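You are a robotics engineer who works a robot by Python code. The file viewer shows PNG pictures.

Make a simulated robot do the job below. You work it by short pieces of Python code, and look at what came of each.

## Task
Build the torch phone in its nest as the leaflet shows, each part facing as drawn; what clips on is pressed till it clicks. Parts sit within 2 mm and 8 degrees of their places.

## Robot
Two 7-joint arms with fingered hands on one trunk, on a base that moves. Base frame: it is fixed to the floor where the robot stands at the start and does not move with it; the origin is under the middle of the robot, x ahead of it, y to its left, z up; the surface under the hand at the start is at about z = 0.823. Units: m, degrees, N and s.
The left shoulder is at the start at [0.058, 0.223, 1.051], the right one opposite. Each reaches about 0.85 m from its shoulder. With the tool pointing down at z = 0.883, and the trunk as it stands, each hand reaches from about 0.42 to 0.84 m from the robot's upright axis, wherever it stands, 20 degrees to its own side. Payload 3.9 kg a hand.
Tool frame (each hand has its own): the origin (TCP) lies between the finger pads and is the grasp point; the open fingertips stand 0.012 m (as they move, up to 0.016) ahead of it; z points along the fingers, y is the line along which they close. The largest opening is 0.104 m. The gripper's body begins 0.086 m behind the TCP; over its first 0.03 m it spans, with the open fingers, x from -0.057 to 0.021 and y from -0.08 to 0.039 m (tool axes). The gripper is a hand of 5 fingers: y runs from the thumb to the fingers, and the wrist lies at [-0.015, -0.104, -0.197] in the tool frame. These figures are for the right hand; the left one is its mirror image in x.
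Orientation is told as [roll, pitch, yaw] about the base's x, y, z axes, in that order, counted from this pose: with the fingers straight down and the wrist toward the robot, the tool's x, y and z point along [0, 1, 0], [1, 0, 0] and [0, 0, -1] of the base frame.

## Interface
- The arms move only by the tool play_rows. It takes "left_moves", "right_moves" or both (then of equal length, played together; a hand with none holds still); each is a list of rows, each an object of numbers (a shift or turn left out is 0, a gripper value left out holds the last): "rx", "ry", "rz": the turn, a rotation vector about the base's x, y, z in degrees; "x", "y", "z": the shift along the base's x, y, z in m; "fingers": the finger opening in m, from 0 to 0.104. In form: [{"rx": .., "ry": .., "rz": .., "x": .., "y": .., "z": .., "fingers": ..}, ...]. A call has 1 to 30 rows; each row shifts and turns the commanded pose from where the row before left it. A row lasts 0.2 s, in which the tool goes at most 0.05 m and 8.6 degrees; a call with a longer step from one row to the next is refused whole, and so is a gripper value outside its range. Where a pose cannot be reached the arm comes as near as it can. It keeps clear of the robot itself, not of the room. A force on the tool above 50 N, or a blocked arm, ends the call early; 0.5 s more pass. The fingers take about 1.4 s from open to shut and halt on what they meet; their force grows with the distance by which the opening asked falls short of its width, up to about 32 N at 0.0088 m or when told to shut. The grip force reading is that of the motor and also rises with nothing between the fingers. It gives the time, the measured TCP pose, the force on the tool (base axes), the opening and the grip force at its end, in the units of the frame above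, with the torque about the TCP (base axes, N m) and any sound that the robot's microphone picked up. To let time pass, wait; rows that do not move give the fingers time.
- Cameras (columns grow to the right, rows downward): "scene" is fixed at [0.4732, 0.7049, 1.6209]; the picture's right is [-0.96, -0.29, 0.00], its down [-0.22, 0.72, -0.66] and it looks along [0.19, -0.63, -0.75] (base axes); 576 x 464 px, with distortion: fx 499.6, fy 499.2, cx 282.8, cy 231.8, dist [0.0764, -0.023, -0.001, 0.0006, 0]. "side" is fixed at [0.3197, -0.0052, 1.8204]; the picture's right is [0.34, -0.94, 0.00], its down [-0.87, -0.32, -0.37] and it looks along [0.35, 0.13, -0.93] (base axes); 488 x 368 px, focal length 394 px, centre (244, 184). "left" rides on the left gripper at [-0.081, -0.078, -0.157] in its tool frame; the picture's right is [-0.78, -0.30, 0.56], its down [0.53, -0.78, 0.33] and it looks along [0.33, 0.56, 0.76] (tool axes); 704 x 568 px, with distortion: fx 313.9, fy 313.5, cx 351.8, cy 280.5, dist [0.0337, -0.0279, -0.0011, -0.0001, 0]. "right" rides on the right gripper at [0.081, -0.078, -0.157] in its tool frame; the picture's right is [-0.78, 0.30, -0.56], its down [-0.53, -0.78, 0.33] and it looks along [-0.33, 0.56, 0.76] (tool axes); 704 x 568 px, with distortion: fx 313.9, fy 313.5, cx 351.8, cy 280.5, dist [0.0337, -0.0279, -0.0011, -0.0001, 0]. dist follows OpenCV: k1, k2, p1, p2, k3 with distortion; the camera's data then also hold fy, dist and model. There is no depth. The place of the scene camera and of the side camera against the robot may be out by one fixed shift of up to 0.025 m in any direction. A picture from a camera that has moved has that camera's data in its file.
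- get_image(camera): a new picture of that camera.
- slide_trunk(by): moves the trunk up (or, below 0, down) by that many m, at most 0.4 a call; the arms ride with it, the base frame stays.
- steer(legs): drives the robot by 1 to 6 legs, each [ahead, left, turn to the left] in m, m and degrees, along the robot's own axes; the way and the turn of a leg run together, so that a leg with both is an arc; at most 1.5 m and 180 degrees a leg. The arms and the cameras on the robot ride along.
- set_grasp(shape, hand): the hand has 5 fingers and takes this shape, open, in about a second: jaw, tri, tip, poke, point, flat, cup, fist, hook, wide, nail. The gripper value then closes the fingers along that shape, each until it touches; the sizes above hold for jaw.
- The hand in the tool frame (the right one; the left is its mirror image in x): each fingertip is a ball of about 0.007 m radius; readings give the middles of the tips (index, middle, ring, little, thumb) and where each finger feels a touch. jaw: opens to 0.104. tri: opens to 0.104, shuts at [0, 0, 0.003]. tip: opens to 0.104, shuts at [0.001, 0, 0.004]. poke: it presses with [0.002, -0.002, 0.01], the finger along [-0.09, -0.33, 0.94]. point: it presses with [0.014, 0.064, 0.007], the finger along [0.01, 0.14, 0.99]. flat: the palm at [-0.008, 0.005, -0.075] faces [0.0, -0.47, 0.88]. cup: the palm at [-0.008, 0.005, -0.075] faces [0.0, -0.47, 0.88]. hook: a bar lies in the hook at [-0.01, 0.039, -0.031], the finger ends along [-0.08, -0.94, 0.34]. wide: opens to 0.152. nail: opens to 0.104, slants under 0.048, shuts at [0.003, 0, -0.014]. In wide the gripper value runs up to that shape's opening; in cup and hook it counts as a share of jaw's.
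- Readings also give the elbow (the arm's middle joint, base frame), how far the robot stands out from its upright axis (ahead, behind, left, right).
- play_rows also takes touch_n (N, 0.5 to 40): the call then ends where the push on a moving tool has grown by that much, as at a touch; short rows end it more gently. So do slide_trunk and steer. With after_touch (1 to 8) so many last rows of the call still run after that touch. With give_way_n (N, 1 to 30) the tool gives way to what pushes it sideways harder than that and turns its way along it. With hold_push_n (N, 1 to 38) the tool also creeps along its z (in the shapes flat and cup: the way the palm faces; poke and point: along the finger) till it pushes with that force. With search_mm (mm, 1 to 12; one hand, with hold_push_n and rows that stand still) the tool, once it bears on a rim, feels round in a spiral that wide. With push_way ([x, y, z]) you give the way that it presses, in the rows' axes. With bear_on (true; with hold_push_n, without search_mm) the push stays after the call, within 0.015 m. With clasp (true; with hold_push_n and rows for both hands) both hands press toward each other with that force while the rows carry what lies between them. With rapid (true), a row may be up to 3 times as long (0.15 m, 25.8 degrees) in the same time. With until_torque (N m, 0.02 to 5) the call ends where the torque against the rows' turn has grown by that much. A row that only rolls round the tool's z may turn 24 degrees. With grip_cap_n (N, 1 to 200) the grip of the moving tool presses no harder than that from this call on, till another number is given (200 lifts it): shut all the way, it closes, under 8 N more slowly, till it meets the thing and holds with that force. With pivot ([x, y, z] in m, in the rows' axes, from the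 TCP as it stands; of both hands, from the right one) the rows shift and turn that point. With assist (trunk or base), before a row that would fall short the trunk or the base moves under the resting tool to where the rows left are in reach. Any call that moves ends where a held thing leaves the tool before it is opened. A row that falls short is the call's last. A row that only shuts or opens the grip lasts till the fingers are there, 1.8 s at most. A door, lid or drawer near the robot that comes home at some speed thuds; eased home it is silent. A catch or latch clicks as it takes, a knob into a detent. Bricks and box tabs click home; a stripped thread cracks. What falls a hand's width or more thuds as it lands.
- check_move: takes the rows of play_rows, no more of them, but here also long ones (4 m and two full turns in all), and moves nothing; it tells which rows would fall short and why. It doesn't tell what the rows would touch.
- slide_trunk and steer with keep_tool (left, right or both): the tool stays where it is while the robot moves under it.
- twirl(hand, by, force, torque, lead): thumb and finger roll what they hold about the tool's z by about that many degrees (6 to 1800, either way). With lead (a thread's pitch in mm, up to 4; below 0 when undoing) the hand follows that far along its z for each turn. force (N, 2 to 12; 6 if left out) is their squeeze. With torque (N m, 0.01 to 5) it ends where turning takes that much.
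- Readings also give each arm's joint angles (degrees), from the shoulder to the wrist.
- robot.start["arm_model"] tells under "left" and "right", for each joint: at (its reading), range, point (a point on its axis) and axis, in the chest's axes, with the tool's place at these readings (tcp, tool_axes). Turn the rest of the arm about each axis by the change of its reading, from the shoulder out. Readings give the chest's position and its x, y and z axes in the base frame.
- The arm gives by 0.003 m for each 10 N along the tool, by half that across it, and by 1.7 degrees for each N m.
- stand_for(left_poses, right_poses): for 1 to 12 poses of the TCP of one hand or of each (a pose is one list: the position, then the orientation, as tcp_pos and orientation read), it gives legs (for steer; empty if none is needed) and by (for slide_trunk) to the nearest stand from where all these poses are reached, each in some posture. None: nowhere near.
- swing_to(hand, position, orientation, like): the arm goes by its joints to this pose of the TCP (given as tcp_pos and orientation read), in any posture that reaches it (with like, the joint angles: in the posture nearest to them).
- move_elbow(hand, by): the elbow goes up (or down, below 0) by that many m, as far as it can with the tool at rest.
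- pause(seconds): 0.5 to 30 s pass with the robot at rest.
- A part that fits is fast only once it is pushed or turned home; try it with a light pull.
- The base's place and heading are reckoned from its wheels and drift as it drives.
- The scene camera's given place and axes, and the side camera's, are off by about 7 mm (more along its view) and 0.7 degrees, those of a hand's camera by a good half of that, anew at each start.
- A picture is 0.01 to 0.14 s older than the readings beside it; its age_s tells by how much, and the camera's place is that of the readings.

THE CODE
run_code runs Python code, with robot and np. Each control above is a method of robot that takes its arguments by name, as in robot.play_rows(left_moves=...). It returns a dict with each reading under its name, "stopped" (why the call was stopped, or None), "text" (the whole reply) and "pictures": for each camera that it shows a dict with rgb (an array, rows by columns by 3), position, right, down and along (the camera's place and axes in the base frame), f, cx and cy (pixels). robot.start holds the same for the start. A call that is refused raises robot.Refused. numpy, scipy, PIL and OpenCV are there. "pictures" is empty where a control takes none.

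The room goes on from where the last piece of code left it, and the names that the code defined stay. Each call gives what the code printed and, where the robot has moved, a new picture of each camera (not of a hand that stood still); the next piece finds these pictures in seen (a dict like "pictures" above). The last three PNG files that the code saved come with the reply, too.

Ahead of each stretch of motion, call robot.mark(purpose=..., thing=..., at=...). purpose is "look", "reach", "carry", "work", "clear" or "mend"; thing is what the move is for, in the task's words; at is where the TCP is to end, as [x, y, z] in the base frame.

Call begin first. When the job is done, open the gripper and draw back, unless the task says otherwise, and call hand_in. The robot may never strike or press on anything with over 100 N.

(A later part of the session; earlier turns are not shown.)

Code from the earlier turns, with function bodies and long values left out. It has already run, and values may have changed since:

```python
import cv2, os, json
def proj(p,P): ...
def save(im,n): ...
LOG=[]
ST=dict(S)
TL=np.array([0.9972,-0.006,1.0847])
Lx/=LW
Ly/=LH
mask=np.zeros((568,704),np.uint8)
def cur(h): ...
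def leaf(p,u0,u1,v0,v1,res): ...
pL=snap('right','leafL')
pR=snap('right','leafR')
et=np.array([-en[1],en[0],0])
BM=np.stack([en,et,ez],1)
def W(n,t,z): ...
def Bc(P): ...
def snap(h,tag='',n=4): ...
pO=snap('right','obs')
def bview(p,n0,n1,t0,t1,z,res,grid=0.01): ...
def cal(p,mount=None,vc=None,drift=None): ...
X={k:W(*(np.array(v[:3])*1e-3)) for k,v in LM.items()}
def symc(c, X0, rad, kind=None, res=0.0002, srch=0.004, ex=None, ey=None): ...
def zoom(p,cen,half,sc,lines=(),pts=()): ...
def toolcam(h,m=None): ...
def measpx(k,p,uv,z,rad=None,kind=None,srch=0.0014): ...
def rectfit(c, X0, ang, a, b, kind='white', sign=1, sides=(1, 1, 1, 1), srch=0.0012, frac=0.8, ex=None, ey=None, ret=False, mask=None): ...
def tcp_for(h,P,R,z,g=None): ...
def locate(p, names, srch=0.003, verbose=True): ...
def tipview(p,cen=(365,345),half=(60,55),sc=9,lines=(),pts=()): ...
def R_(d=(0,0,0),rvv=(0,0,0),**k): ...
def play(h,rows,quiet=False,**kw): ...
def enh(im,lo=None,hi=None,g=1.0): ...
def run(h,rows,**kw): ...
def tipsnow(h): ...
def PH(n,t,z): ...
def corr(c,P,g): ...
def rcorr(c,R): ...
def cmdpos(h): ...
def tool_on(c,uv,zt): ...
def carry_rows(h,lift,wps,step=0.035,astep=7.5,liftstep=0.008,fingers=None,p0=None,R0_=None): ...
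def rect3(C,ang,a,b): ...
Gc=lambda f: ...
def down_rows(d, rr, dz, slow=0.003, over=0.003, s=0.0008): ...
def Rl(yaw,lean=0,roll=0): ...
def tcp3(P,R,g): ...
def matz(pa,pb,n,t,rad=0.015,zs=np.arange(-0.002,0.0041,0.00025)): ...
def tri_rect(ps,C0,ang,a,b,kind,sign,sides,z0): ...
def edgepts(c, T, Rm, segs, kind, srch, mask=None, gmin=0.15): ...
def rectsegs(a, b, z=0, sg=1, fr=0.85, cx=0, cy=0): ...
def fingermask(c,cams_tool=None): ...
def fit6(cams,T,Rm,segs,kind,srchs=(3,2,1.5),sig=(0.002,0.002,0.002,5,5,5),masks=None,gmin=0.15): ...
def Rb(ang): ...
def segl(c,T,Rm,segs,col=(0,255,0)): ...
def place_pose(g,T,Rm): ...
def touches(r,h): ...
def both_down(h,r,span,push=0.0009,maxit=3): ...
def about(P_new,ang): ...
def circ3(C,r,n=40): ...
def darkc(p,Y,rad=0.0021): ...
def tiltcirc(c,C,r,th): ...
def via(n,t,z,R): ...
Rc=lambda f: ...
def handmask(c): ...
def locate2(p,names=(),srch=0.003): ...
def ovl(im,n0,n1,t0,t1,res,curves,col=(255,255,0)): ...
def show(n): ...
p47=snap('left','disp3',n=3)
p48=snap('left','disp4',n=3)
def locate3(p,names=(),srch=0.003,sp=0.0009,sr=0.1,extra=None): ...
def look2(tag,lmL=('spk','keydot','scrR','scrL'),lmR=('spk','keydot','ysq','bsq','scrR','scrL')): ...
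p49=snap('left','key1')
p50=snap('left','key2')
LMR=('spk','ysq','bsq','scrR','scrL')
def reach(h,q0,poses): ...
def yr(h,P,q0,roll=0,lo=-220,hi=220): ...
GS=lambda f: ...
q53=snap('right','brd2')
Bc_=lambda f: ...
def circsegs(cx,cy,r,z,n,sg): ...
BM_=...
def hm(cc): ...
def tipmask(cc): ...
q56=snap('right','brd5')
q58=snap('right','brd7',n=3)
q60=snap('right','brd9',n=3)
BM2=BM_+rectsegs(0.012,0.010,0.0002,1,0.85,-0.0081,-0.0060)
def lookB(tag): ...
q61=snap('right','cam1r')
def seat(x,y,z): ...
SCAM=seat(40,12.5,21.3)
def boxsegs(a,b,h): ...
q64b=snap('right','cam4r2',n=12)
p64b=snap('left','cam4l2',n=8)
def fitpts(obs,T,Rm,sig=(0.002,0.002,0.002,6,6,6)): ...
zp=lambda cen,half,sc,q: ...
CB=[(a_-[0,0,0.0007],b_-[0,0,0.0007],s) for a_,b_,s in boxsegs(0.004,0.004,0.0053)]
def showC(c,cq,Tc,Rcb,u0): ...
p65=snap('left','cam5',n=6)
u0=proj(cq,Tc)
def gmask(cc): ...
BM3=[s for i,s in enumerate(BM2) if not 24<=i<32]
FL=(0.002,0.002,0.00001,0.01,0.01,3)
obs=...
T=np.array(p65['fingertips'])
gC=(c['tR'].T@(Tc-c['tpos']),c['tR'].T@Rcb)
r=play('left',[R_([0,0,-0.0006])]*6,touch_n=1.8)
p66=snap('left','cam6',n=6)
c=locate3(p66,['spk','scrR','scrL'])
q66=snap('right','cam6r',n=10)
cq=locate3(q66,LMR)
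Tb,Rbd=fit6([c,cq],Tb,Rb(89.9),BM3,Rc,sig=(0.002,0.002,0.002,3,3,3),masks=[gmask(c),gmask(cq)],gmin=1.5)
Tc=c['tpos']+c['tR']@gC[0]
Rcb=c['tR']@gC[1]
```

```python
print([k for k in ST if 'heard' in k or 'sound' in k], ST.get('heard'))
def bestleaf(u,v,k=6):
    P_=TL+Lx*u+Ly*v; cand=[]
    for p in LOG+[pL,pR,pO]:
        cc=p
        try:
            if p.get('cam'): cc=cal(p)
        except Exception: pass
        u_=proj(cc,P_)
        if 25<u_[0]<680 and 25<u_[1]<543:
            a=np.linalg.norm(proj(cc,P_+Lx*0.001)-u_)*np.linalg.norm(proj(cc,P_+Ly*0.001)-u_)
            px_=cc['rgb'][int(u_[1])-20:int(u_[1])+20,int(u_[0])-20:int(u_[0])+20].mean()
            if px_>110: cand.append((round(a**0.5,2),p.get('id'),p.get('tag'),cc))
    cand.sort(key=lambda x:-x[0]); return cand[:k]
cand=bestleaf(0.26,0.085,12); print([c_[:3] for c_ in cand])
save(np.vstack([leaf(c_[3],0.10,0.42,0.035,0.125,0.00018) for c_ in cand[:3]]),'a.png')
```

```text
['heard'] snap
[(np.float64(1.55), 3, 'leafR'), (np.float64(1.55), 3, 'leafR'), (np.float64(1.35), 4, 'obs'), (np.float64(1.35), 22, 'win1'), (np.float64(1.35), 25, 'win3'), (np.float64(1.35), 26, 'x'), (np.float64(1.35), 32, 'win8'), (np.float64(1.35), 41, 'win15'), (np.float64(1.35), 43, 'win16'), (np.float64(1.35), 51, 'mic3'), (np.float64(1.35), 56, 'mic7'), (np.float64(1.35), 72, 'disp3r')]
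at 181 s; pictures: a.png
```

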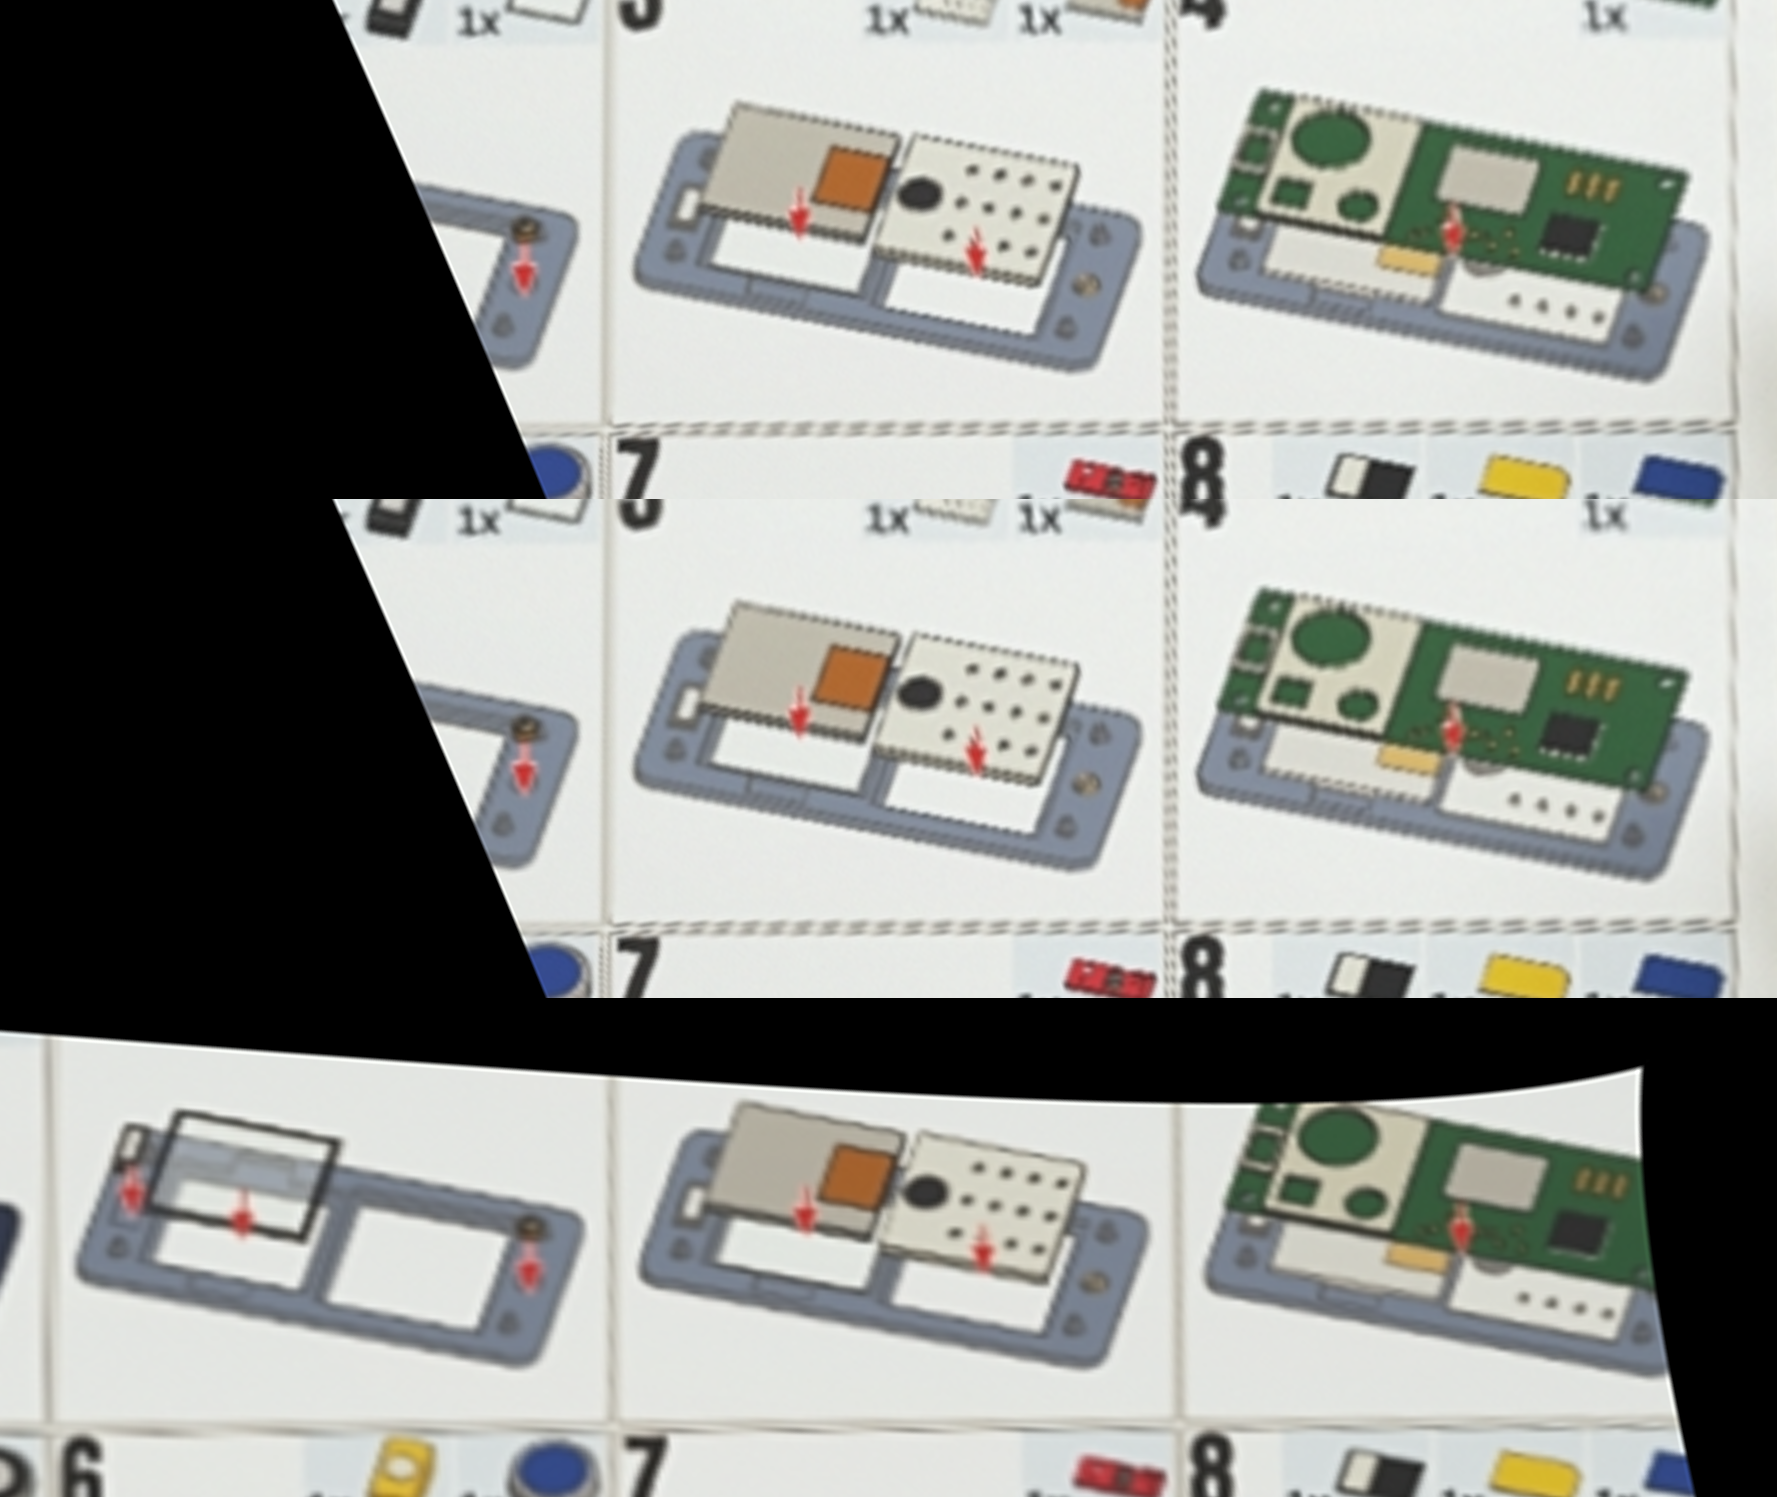

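```python
cand=bestleaf(0.26,0.085,40); print([(c_[0],c_[1]) for c_ in cand])
U0,U1,V0,V1,RS=0.205,0.315,0.048,0.108,0.00007
ims=[leaf(c_[3],U0,U1,V0,V1,RS).astype(np.float32) for c_ in cand[1:]]
ref_=ims[1]; g0=cv2.cvtColor(ref_,cv2.COLOR_RGB2GRAY); acc=[]
for im,c_ in zip(ims,cand[1:]):
    if c_[0]<1.15: continue
    g1=cv2.cvtColor(im,cv2.COLOR_RGB2GRAY); Wm=np.eye(2,3,dtype=np.float32)
    try:
        sh,_=cv2.phaseCorrelate(cv2.GaussianBlur(g0,(0,0),4),cv2.GaussianBlur(g1,(0,0),4)); Wm[:,2]=sh if np.abs(sh).max()<40 else 0
        cc_,Wm=cv2.findTransformECC(g0,g1,Wm,cv2.MOTION_AFFINE,(3,100,1e-6),None,15)
    except Exception as e: continue
    if cc_>0.97: acc.append(cv2.warpAffine(im,Wm,g0.shape[::-1],flags=cv2.INTER_CUBIC+cv2.WARP_INVERSE_MAP,borderMode=cv2.BORDER_REPLICATE))
print(len(acc)); S3=np.mean(acc,0)
sh_=S3+1.0*(S3-cv2.GaussianBlur(S3,(0,0),8))
save(enh(np.clip(sh_,0,255).astype(np.uint8)),'a.png')
```

```text
[(np.float64(1.55), 3), (np.float64(1.55), 3), (np.float64(1.35), 4), (np.float64(1.35), 22), (np.float64(1.35), 25), (np.float64(1.35), 26), (np.float64(1.35), 32), (np.float64(1.35), 41), (np.float64(1.35), 43), (np.float64(1.35), 51), (np.float64(1.35), 56), (np.float64(1.35), 72), (np.float64(1.35), 74), (np.float64(1.35), 76), (np.float64(1.35), 78), (np.float64(1.35), 83), (np.float64(1.35), 85), (np.float64(1.35), 87), (np.float64(1.35), 4), (np.float64(1.34), 13), (np.float64(1.34), 15), (np.float64(1.34), 19), (np.float64(1.34), 39), (np.float64(1.34), 45), (np.float64(1.34), 47), (np.float64(1.34), 49), (np.float64(1.34), 66), (np.float64(1.34), 69), (np.float64(1.34), 80), (np.float64(1.13), 2), (np.float64(1.13), 2), (np.float64(0.78), 31), (np.float64(0.78), 33), (np.float64(0.54), 8), (np.float64(0.52), 0)]
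27
at 181 s; pictures: a.png
```

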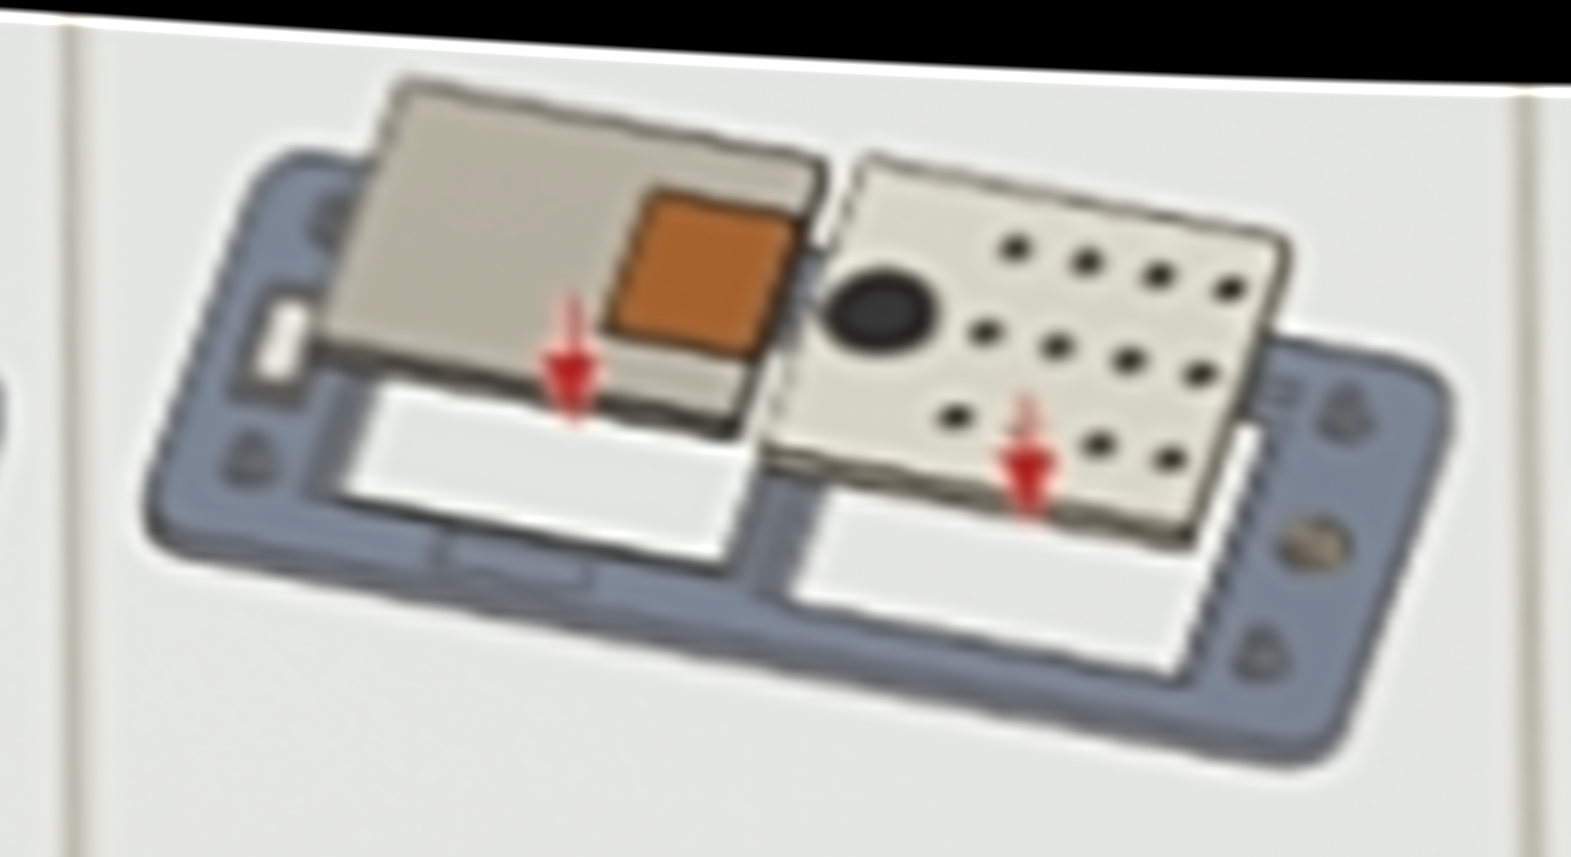

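```python
tags={p['tag']+p['cam'][0]:p for p in LOG if p.get('cam')}
rowsI=[]
for (n_,t_),ps,z in (((-0.0049,-0.0555),(q56,q58,p47,p48,tags['key5l'],tags['key5rr']),0.0121),((-0.0049,0.0535),[tags[k] for k in ('win11l','win10l','win16l','win15l','ear4l','ear5l')],0.0121)):
    row=[]
    for p in ps:
        box=(n_-0.009,n_+0.009,t_-0.006,t_+0.006); cc=cal(p)
        im=enh(bview(cc,*box,z,0.00004,0.003),g=0.6); row.append(im); print(p['tag'],(Bc(cc['position'])*1000).round())
    rowsI.append(np.hstack(row))
save(np.vstack(rowsI),'a.png')
```

```text
brd5 [   7. -107.  171.]
brd7 [   6. -126.  178.]
disp3 [-84.   2. 185.]
disp4 [-89.   1. 182.]
key5 [-85. -45. 183.]
key5r [   7. -190.  256.]
win11 [-80.  11. 155.]
win10 [-82.   7. 158.]
win16 [-87.  62. 169.]
win15 [-88.  61. 180.]
ear4 [-133.  160.  187.]
ear5 [-103.   94.  161.]
at 181 s; pictures: a.png
```

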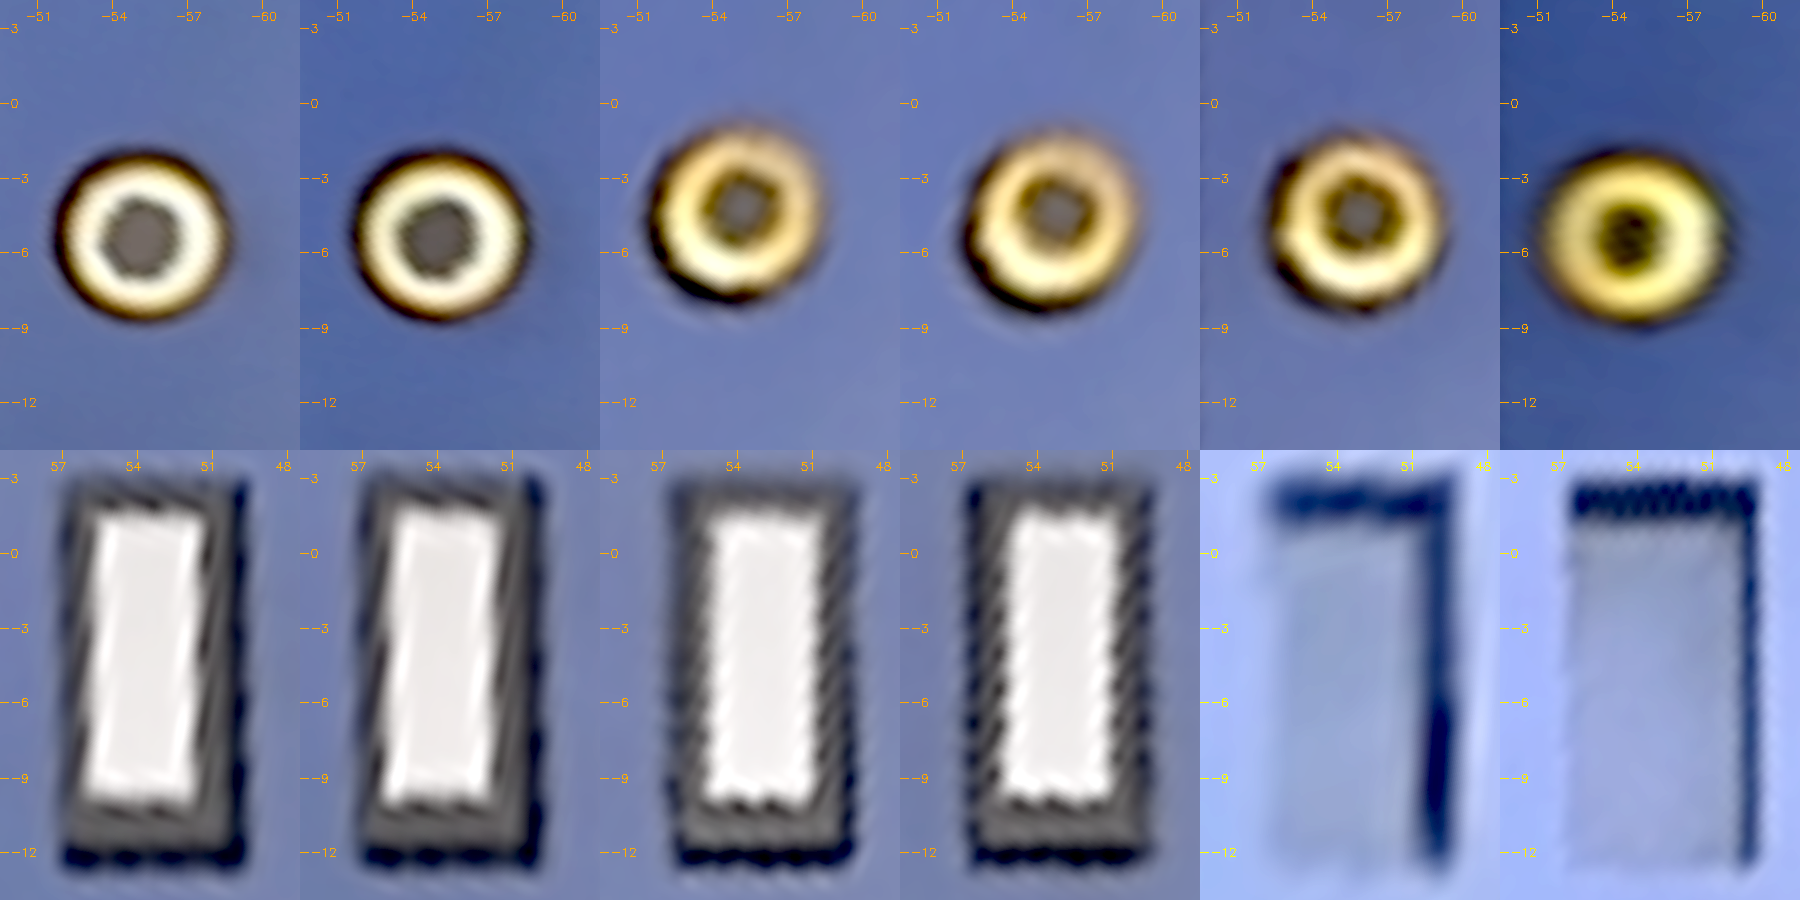

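```python
PS=X['spk']; ims=[]
for p in (p49,p50,q60,q53):
    cc=cal(p); u_=proj(cc,PS)
    ims.append(enh(zoom(cc,u_,(25,25),9,[(proj(cc,circ3(PS-[0,0,0.0002],0.0098)),(255,255,0)),(proj(cc,circ3(PS-[0,0,0.0038],0.0098)),(255,0,0))]),g=0.7))
ims2=[]
PL_=W(0.036,0.158,0.0108)
for p in (q60,tags['brd13r'],LOG[6],q61):
    cc=cal(p); u_=proj(cc,PL_)
    ims2.append(enh(zoom(cc,u_,(15,15),15,segl(cc,PL_,Rb(0),boxsegs(0.005,0.003,0.0046))),g=0.7))
save(np.vstack([np.hstack(ims),np.hstack(ims2)]),'a.png')
```

```text
at 181 s; pictures: a.png
```

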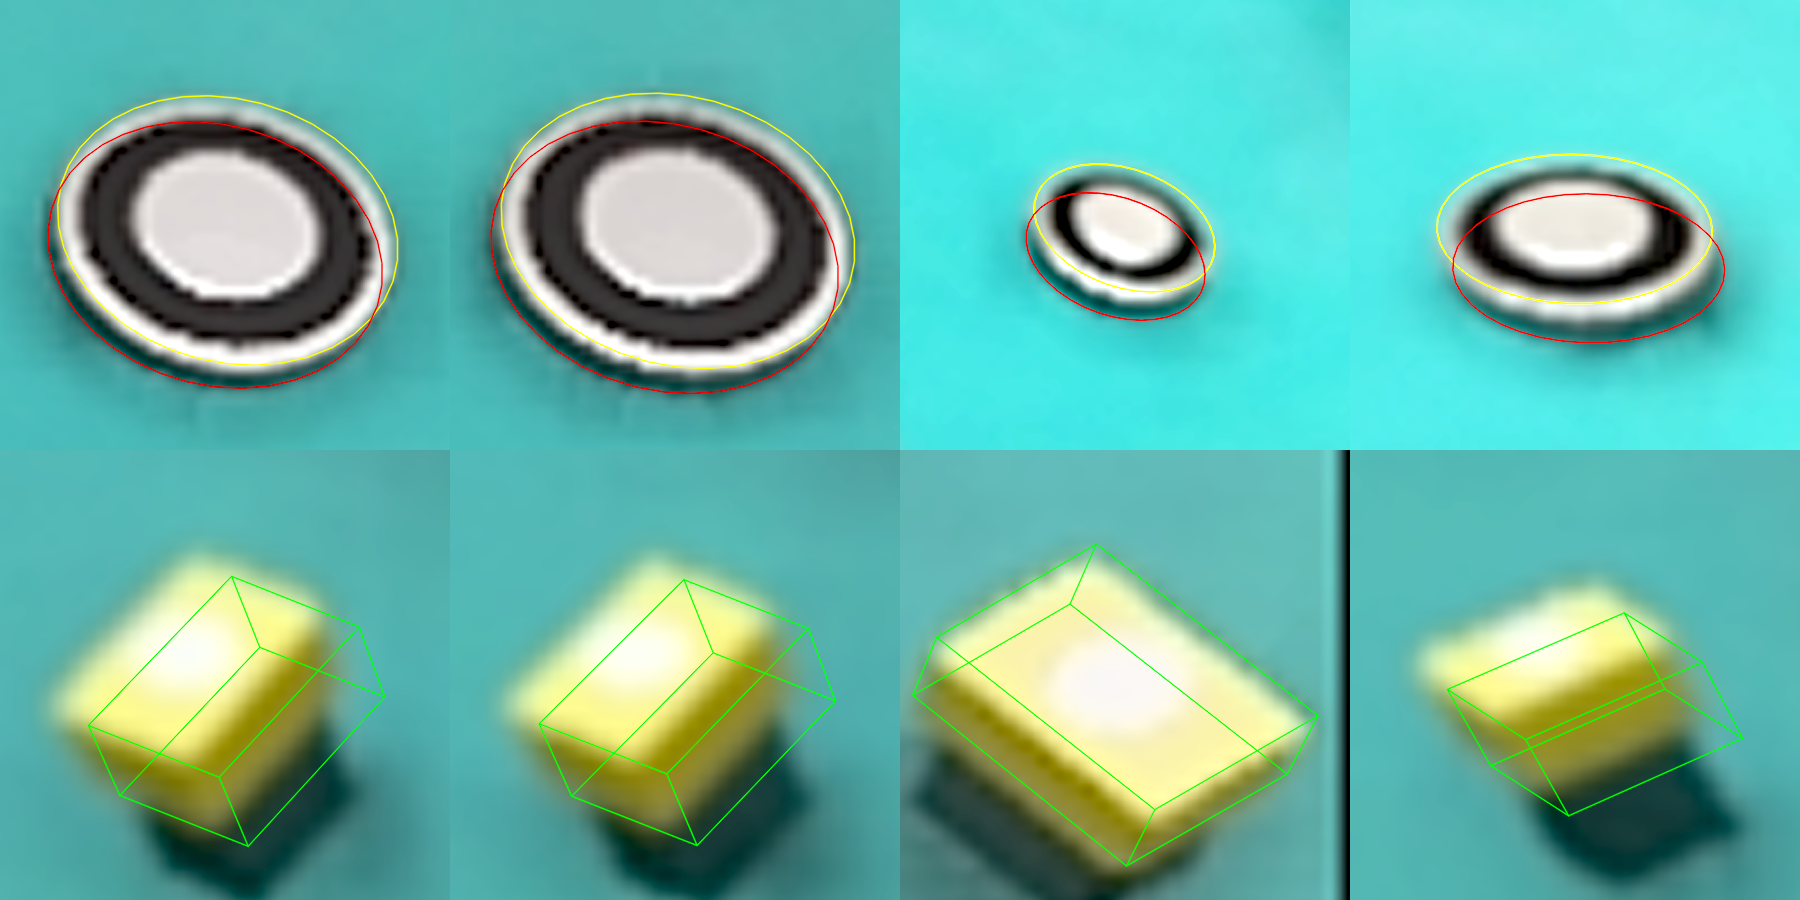

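```python
robot.mark(purpose='clear',thing='camera',at=(cur('left')[0]+[0,0,0.014]).tolist())
r=play('left',[R_(fingers=0.011)],quiet=True)
GML=np.array([0.0017,-0.0018,-0.0072])
RgS=Rl(40,0.8,-22); PSg=W(0.1816,0.0533,0.0002)
tg=tcp3(PSg+[0,0,0.009],RgS,GML)
rows=carry_rows('left',0.012,[(tcp3(W(0.03,0.04,0.045),Rl(8,0.8,-28),GML),Rl(8,0.8,-28)),(tcp3(W(0.165,0.05,0.03),RgS,GML),RgS),(tg,RgS)],fingers=0.023,astep=7.0,step=0.04)
robot.mark(purpose='reach',thing='speaker',at=tcp3(PSg,RgS,GML).tolist())
r=run('left',rows)
p67=snap('left','spk1'); c=locate3(p67,['scrR','scrL','ysq','bsq'],sp=0.0005); q67=snap('right','spk1r',n=8); cq=locate3(q67,('ysq','bsq','scrR','scrL'))
print('corner at',Bc(c['tpos']+c['tR']@GML)*1000, rcorr(c,RgS))
Tb,Rbd=fit6([cq],Tb,Rb(90),BM3,Rc,sig=FL,masks=[gmask(cq)],gmin=1.5)
save(np.hstack([zoom(c,(355,340),(45,45),10,[(proj(c,circ3(PS-[0,0,0.0008],0.0099)),(255,255,0))]),enh(zoom(cq,proj(cq,SCAM)+[20,0],(45,45),10),g=0.7)]),'a.png')
```

```text
t=185.2 stopped=None
 left p=[0.8291, 0.0702, 0.8253] o=[-21.7, -0.9, 17.1] F=[0.0, 0.2, -0.7] T=[-0.01, 0.02, -0.01] gap=0.0226 gf=0.0 q=[98.6, 12.7, -97.7, 66.4, 50.0, -68.6, 110.9]
 left joints allow a turn about the tool's z of: [60.0, -50.0]
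 bench [185.7  51.1   2.3] tips [[-2.4, 19.5, -11.9], [-2.4, -18.4, -14.4]]
locate3 [] 0 [0. 0. 0. 0. 0. 0.] sd [0.5 0.5 0.5] lm res [] tcp [185.64  50.94   3.43]
locate3 ['ysq', 'bsq', 'scrR', 'scrL'] 316 [ 0.18 -0.03 -0.27  0.07  0.19 -0.01] sd [0.09 0.06 0.23] lm res [ 0.2  0.   0.2 -0.   0.4  0.4  0.2  0.5] tcp [  -0.31 -146.83   35.86]
corner at [181.4773  52.9927   9.4572] [-0.318   0.016   0.3445]
 fit [-5.05 -0.21 15.4 ] rot(n,t,z) [-0.   0.  89.7] pts [[21, 28, 36, 25, 3, 2, 3, 3, 4, 4, 3, 2, 2, 3, 4, 4, 2, 2, 3, 3, 2, 2, 3, 3, 16, 19, 16, 18]] med 0.14 sd [0.07 0.07 0.02 0.02 0.02 0.14]
at 185 s; pictures: scene, left, side, a.png
```

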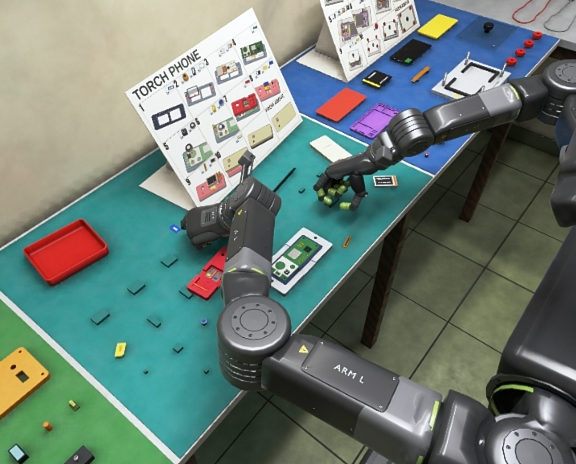

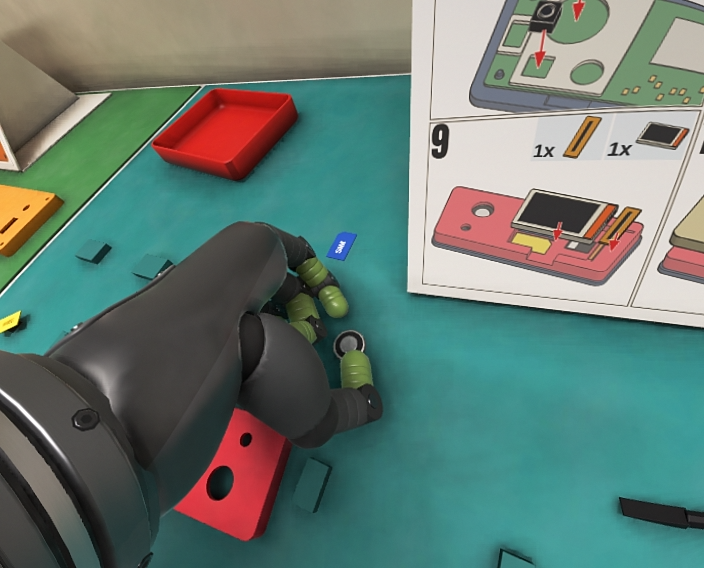

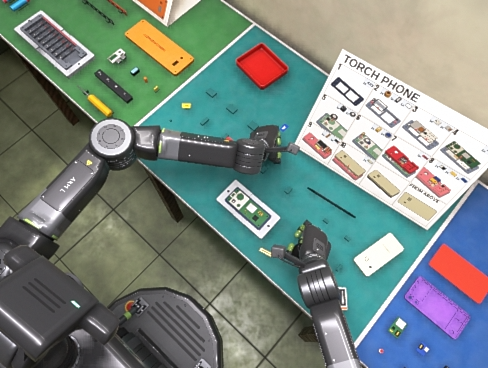

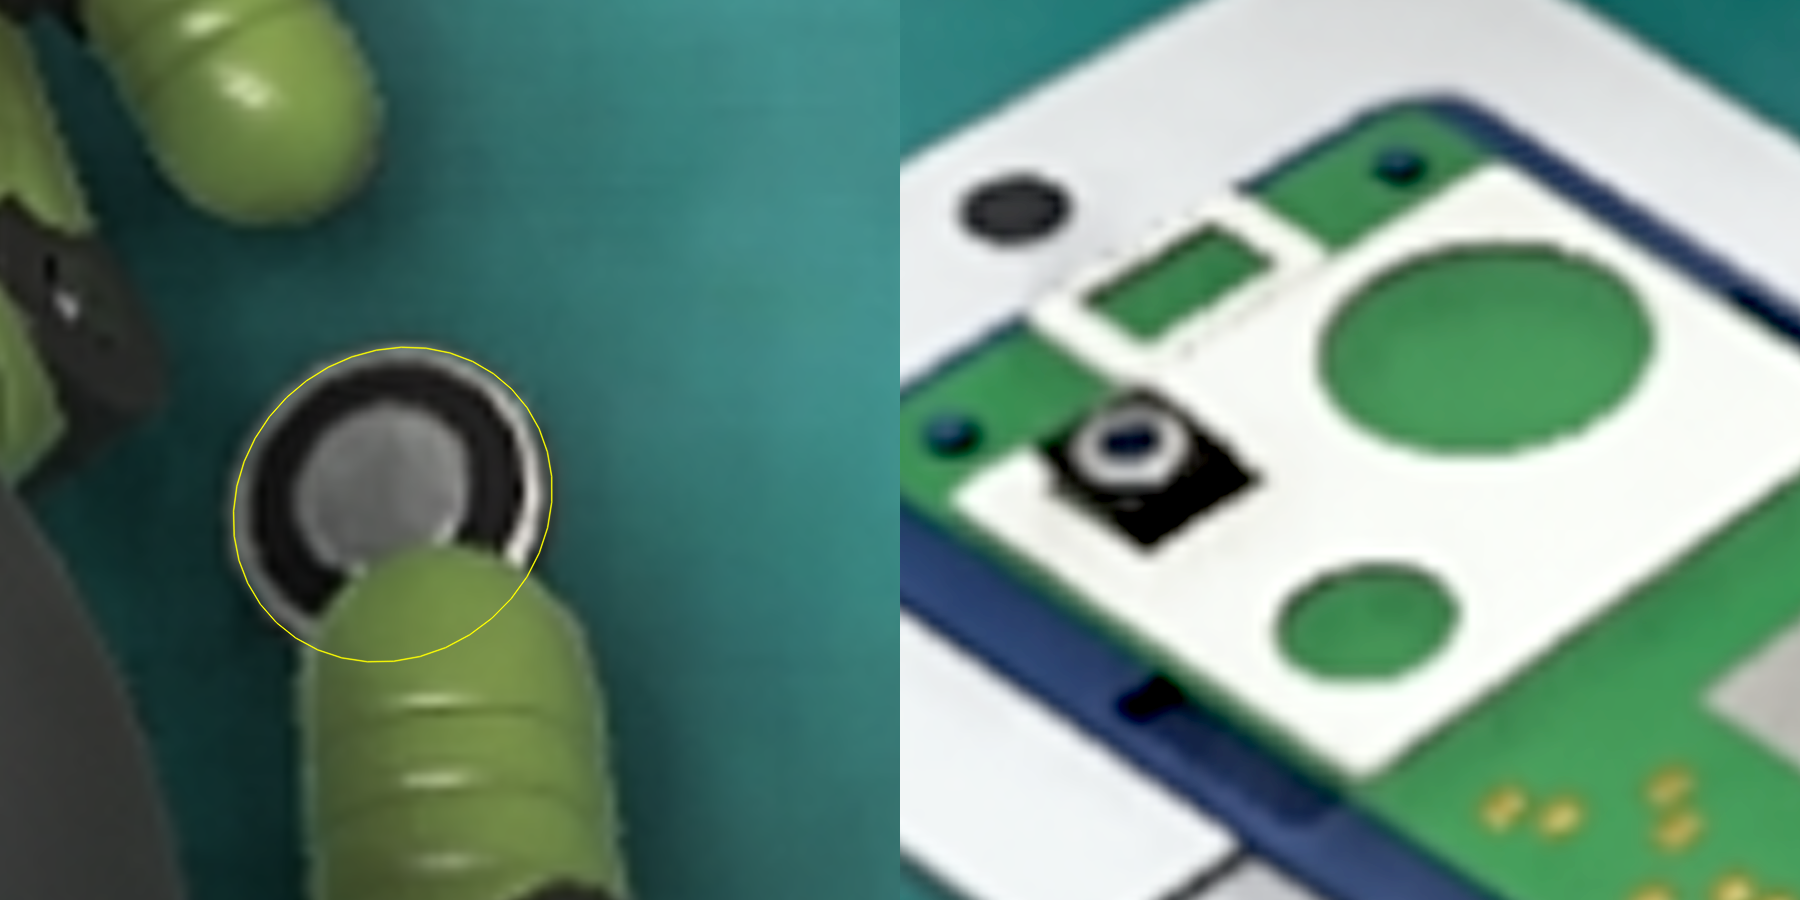

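```python
o=symc(c,PS-[0,0,0.0003],0.0062,'red',res=0.0001,srch=0.0015); print(Bc(o[0])*1000,o[1])
cz=c['tpos']+c['tR']@GML; d=o[0]-cz; d[2]=0; print(BM.T@d*1000)
r=play('left',down_rows(d,rcorr(c,RgS),0.009,slow=0.0025,over=0.002),touch_n=1.8); print(touches(r,'left'))
r=play('left',[R_([0,0,0.0005]),R_(fingers=0.0)],grip_cap_n=2.3); print(touches(r,'left'))
p68=snap('left','spk2'); c=cal(p68)
save(zoom(c,(355,335),(40,40),10,[(proj(c,circ3(PS-[0,0,0.0008],0.0099)),(255,255,0))]),'a.png')
```

```text
[181.8313  53.6357   3.6888] 1.1597744790378746
[0.354  0.6431 0.    ]
t=187.1 stopped=stopped in row 7 (left hand): the force on the tool changed by as much as was asked; the commanded pose now lies on the row's line, as far along as the tool got
 left p=[0.8302, 0.0695, 0.818] o=[-22.0, -0.8, 17.7] F=[-0.9, 0.3, 1.3] T=[0.0, 0.0, 0.01] gap=0.0225 gf=0.0 q=[97.6, 12.5, -97.7, 65.8, 49.0, -68.0, 111.7]
 left_touch: [-, -, -, -, [0.0015, -0.0216, -0.0063]] | left joints allow a turn about the tool's z of: [60.0, -50.0] | stopped in row 7 (left hand): the force on the tool changed by as much as was asked; the commanded pose now lies on the row's line, as far along as the tool got
 bench [186.9  50.9  -5. ] tips [[-2.4, 19.5, -11.9], [-2.4, -18.4, -14.4]]
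[None, None, None, None, [0.0015, -0.0216, -0.0063]]
t=189.1 stopped=None
 left p=[0.8301, 0.0686, 0.8172] o=[-22.0, -0.9, 17.7] F=[-0.1, 0.0, -0.1] T=[0.01, 0.04, -0.02] gap=0.0143 gf=2.8 q=[97.6, 12.5, -97.6, 65.9, 48.9, -68.1, 111.7]
 left_touch: [[0.001, 0.0084, -0.0078], -, -, -, [0.0005, -0.0103, -0.0072]] | left joints allow a turn about the tool's z of: [60.0, -50.0]
 bench [187.2  50.   -5.8] tips [[-2.7, 13.7, -12.2], [-2.1, -16.3, -15.3]]
[[0.001, 0.0084, -0.0078], None, None, None, [0.0005, -0.0103, -0.0072]]
at 189 s; pictures: scene, left, side, a.png
```

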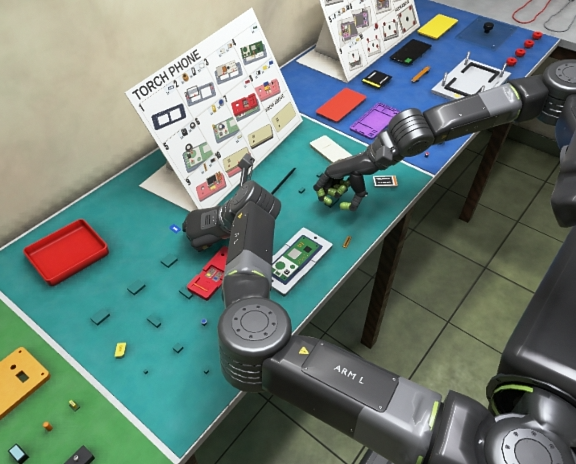

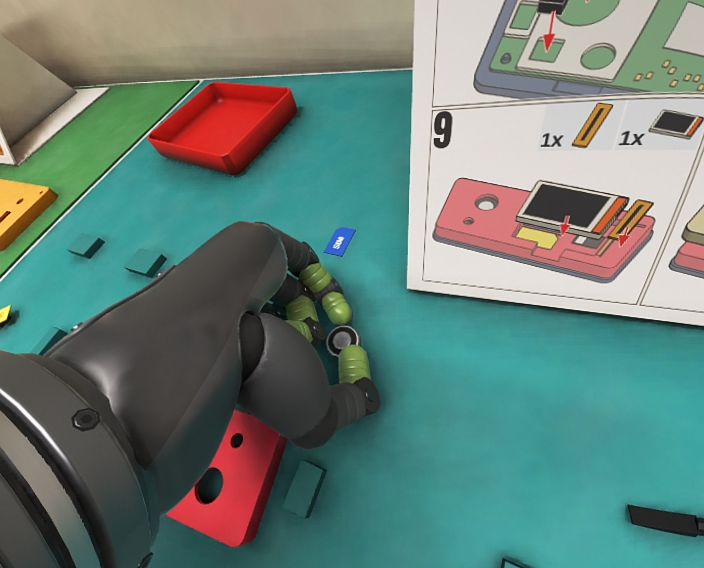

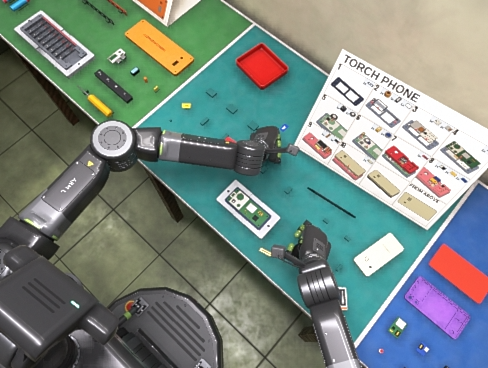

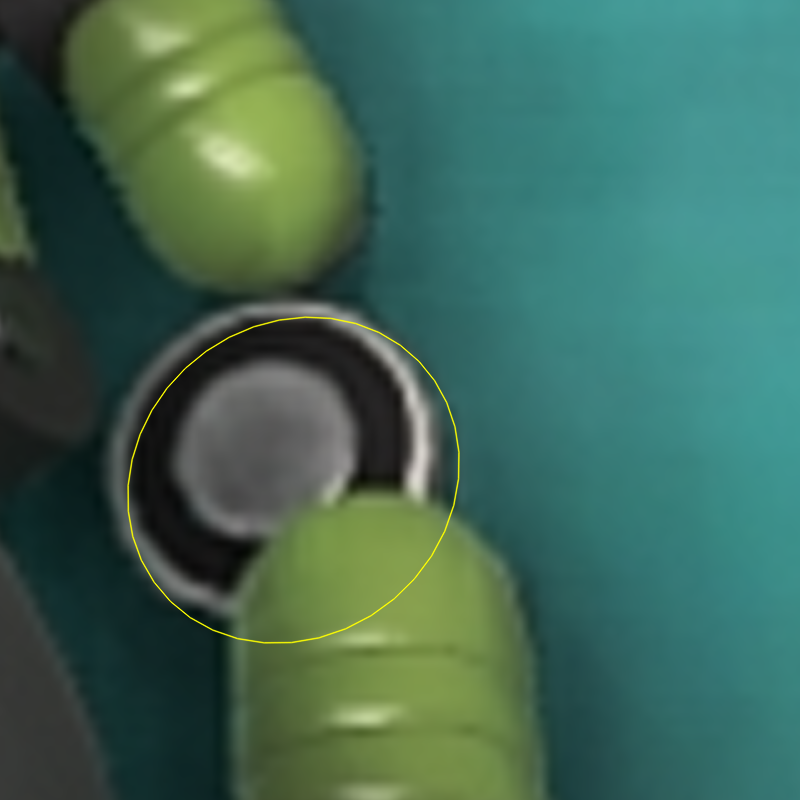

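```python
SS=circsegs(0,0,0.0080,0,14,-1)+circsegs(0,0,0.0053,0.0005,10,1)
Ts,Rs_=fit6([c],PS-[0,0,0.0006]+BM@np.array([0.0005,0.0015,0]),Rb(0),SS,Rc,srchs=(3,2,1.5),sig=(0.003,0.003,0.00001,0.01,0.01,0.01),masks=[fingermask(c)],gmin=1.0)
print('tcp',Bc(c['tpos'])*1000,'spk in tool',c['tR'].T@(Ts-[0,0,0.0018]-c['tpos'])*1000, Bc(cmdpos('left')[0])*1000)
save(zoom(c,(350,335),(30,30),12,segl(c,Ts,Rs_,SS)),'a.png')
```

```text
fit [182.5   55.34   3.39] rot(n,t,z) [ 0. -0.  0.] pts [[1, 2, 2, 2, 2, 2, 2, 1, 0, 0, 0, 2, 2, 2, 2, 2, 2, 2, 2, 1, 0, 1, 2, 2]] med 0.37 sd [0.17 0.19 0.02 0.02 0.02 0.02]
tcp [187.4423  50.7392  -4.921 ] spk in tool [ 3.7624 -0.7043 -8.5617] [186.3656  51.4578  -5.0393]
at 189 s; pictures: scene, side, a.png
```

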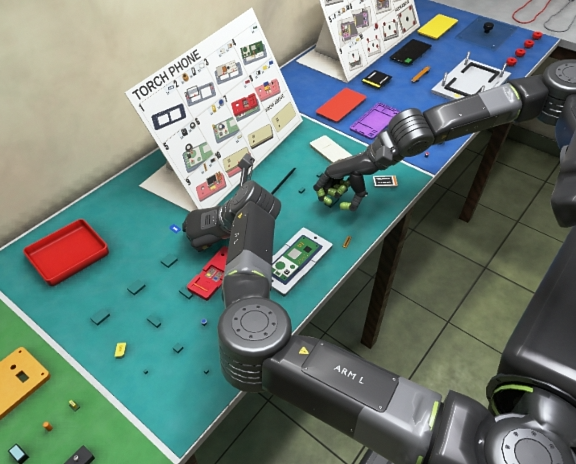

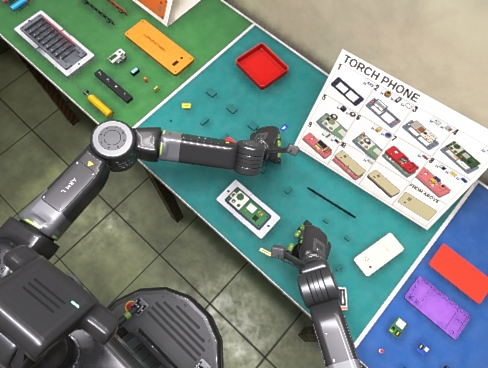

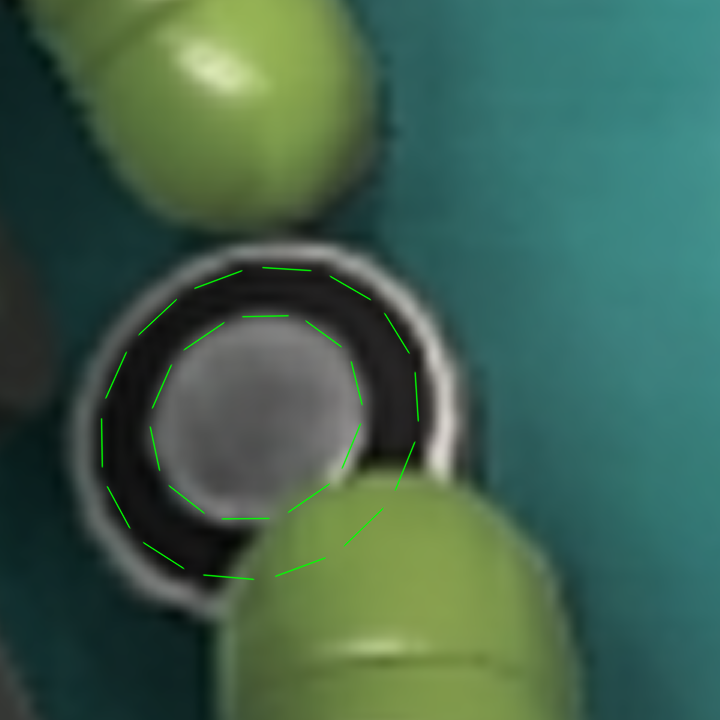

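```python
ux=c['tR'][:,0].copy(); ux[2]=0; ux/=np.linalg.norm(ux)
r=play('left',[R_(fingers=0.019),R_(ux*0.0035),R_(),R_(fingers=0.0)],grip_cap_n=2.3); print(touches(r,'left'))
p69=snap('left','spk3'); c=cal(p69)
SS=circsegs(0,0,0.0084,0,14,-1)+circsegs(0,0,0.0054,0.0005,10,1)
Ts,Rs_=fit6([c],Ts,Rb(0),SS,Rc,srchs=(3,2,1.5),sig=(0.003,0.003,0.00001,0.01,0.01,0.01),masks=[fingermask(c)],gmin=1.0)
e=c['tR'].T@(Ts-[0,0,0.0018]-c['tpos'])*1000
print('tcp',Bc(c['tpos'])*1000,'spk in tool',e,'horiz',e[0]*0.927-e[2]*0.375,[round(t_[0]*927-t_[2]*375,1) for t_ in touches(r,'left') if t_])
save(zoom(c,(350,335),(30,30),12,segl(c,Ts,Rs_,SS)),'a.png')
```

```text
t=191.2 stopped=None
 left p=[0.8287, 0.0729, 0.819] o=[-22.0, -0.9, 17.7] F=[-0.3, 0.2, -0.2] T=[-0.03, 0.01, 0.0] gap=0.0143 gf=1.8 q=[97.7, 13.3, -97.6, 67.1, 48.7, -68.4, 112.1]
 left_touch: [[0.0, 0.0095, -0.0069], -, -, -, [0.001, -0.0111, -0.0071]] | left joints allow a turn about the tool's z of: [70.0, -50.0]
 bench [184.3  53.5  -4. ] tips [[-2.7, 13.7, -12.2], [-2.1, -16.3, -15.3]]
[[0.0, 0.0095, -0.0069], None, None, None, [0.001, -0.0111, -0.0071]]
 fit [182.54  55.61   3.39] rot(n,t,z) [ 0. -0.  0.] pts [[1, 0, 1, 2, 2, 2, 1, 0, 0, 0, 1, 2, 2, 2, 2, 2, 2, 2, 1, 0, 0, 2, 2, 2]] med 0.14 sd [0.15 0.12 0.02 0.02 0.02 0.02]
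tcp [184.6177  53.8425  -3.7419] spk in tool [ 0.4872 -0.3621 -5.9579] horiz 2.6858761942421454 [2.6, 3.6]
at 191 s; pictures: scene, left, side, a.png
```

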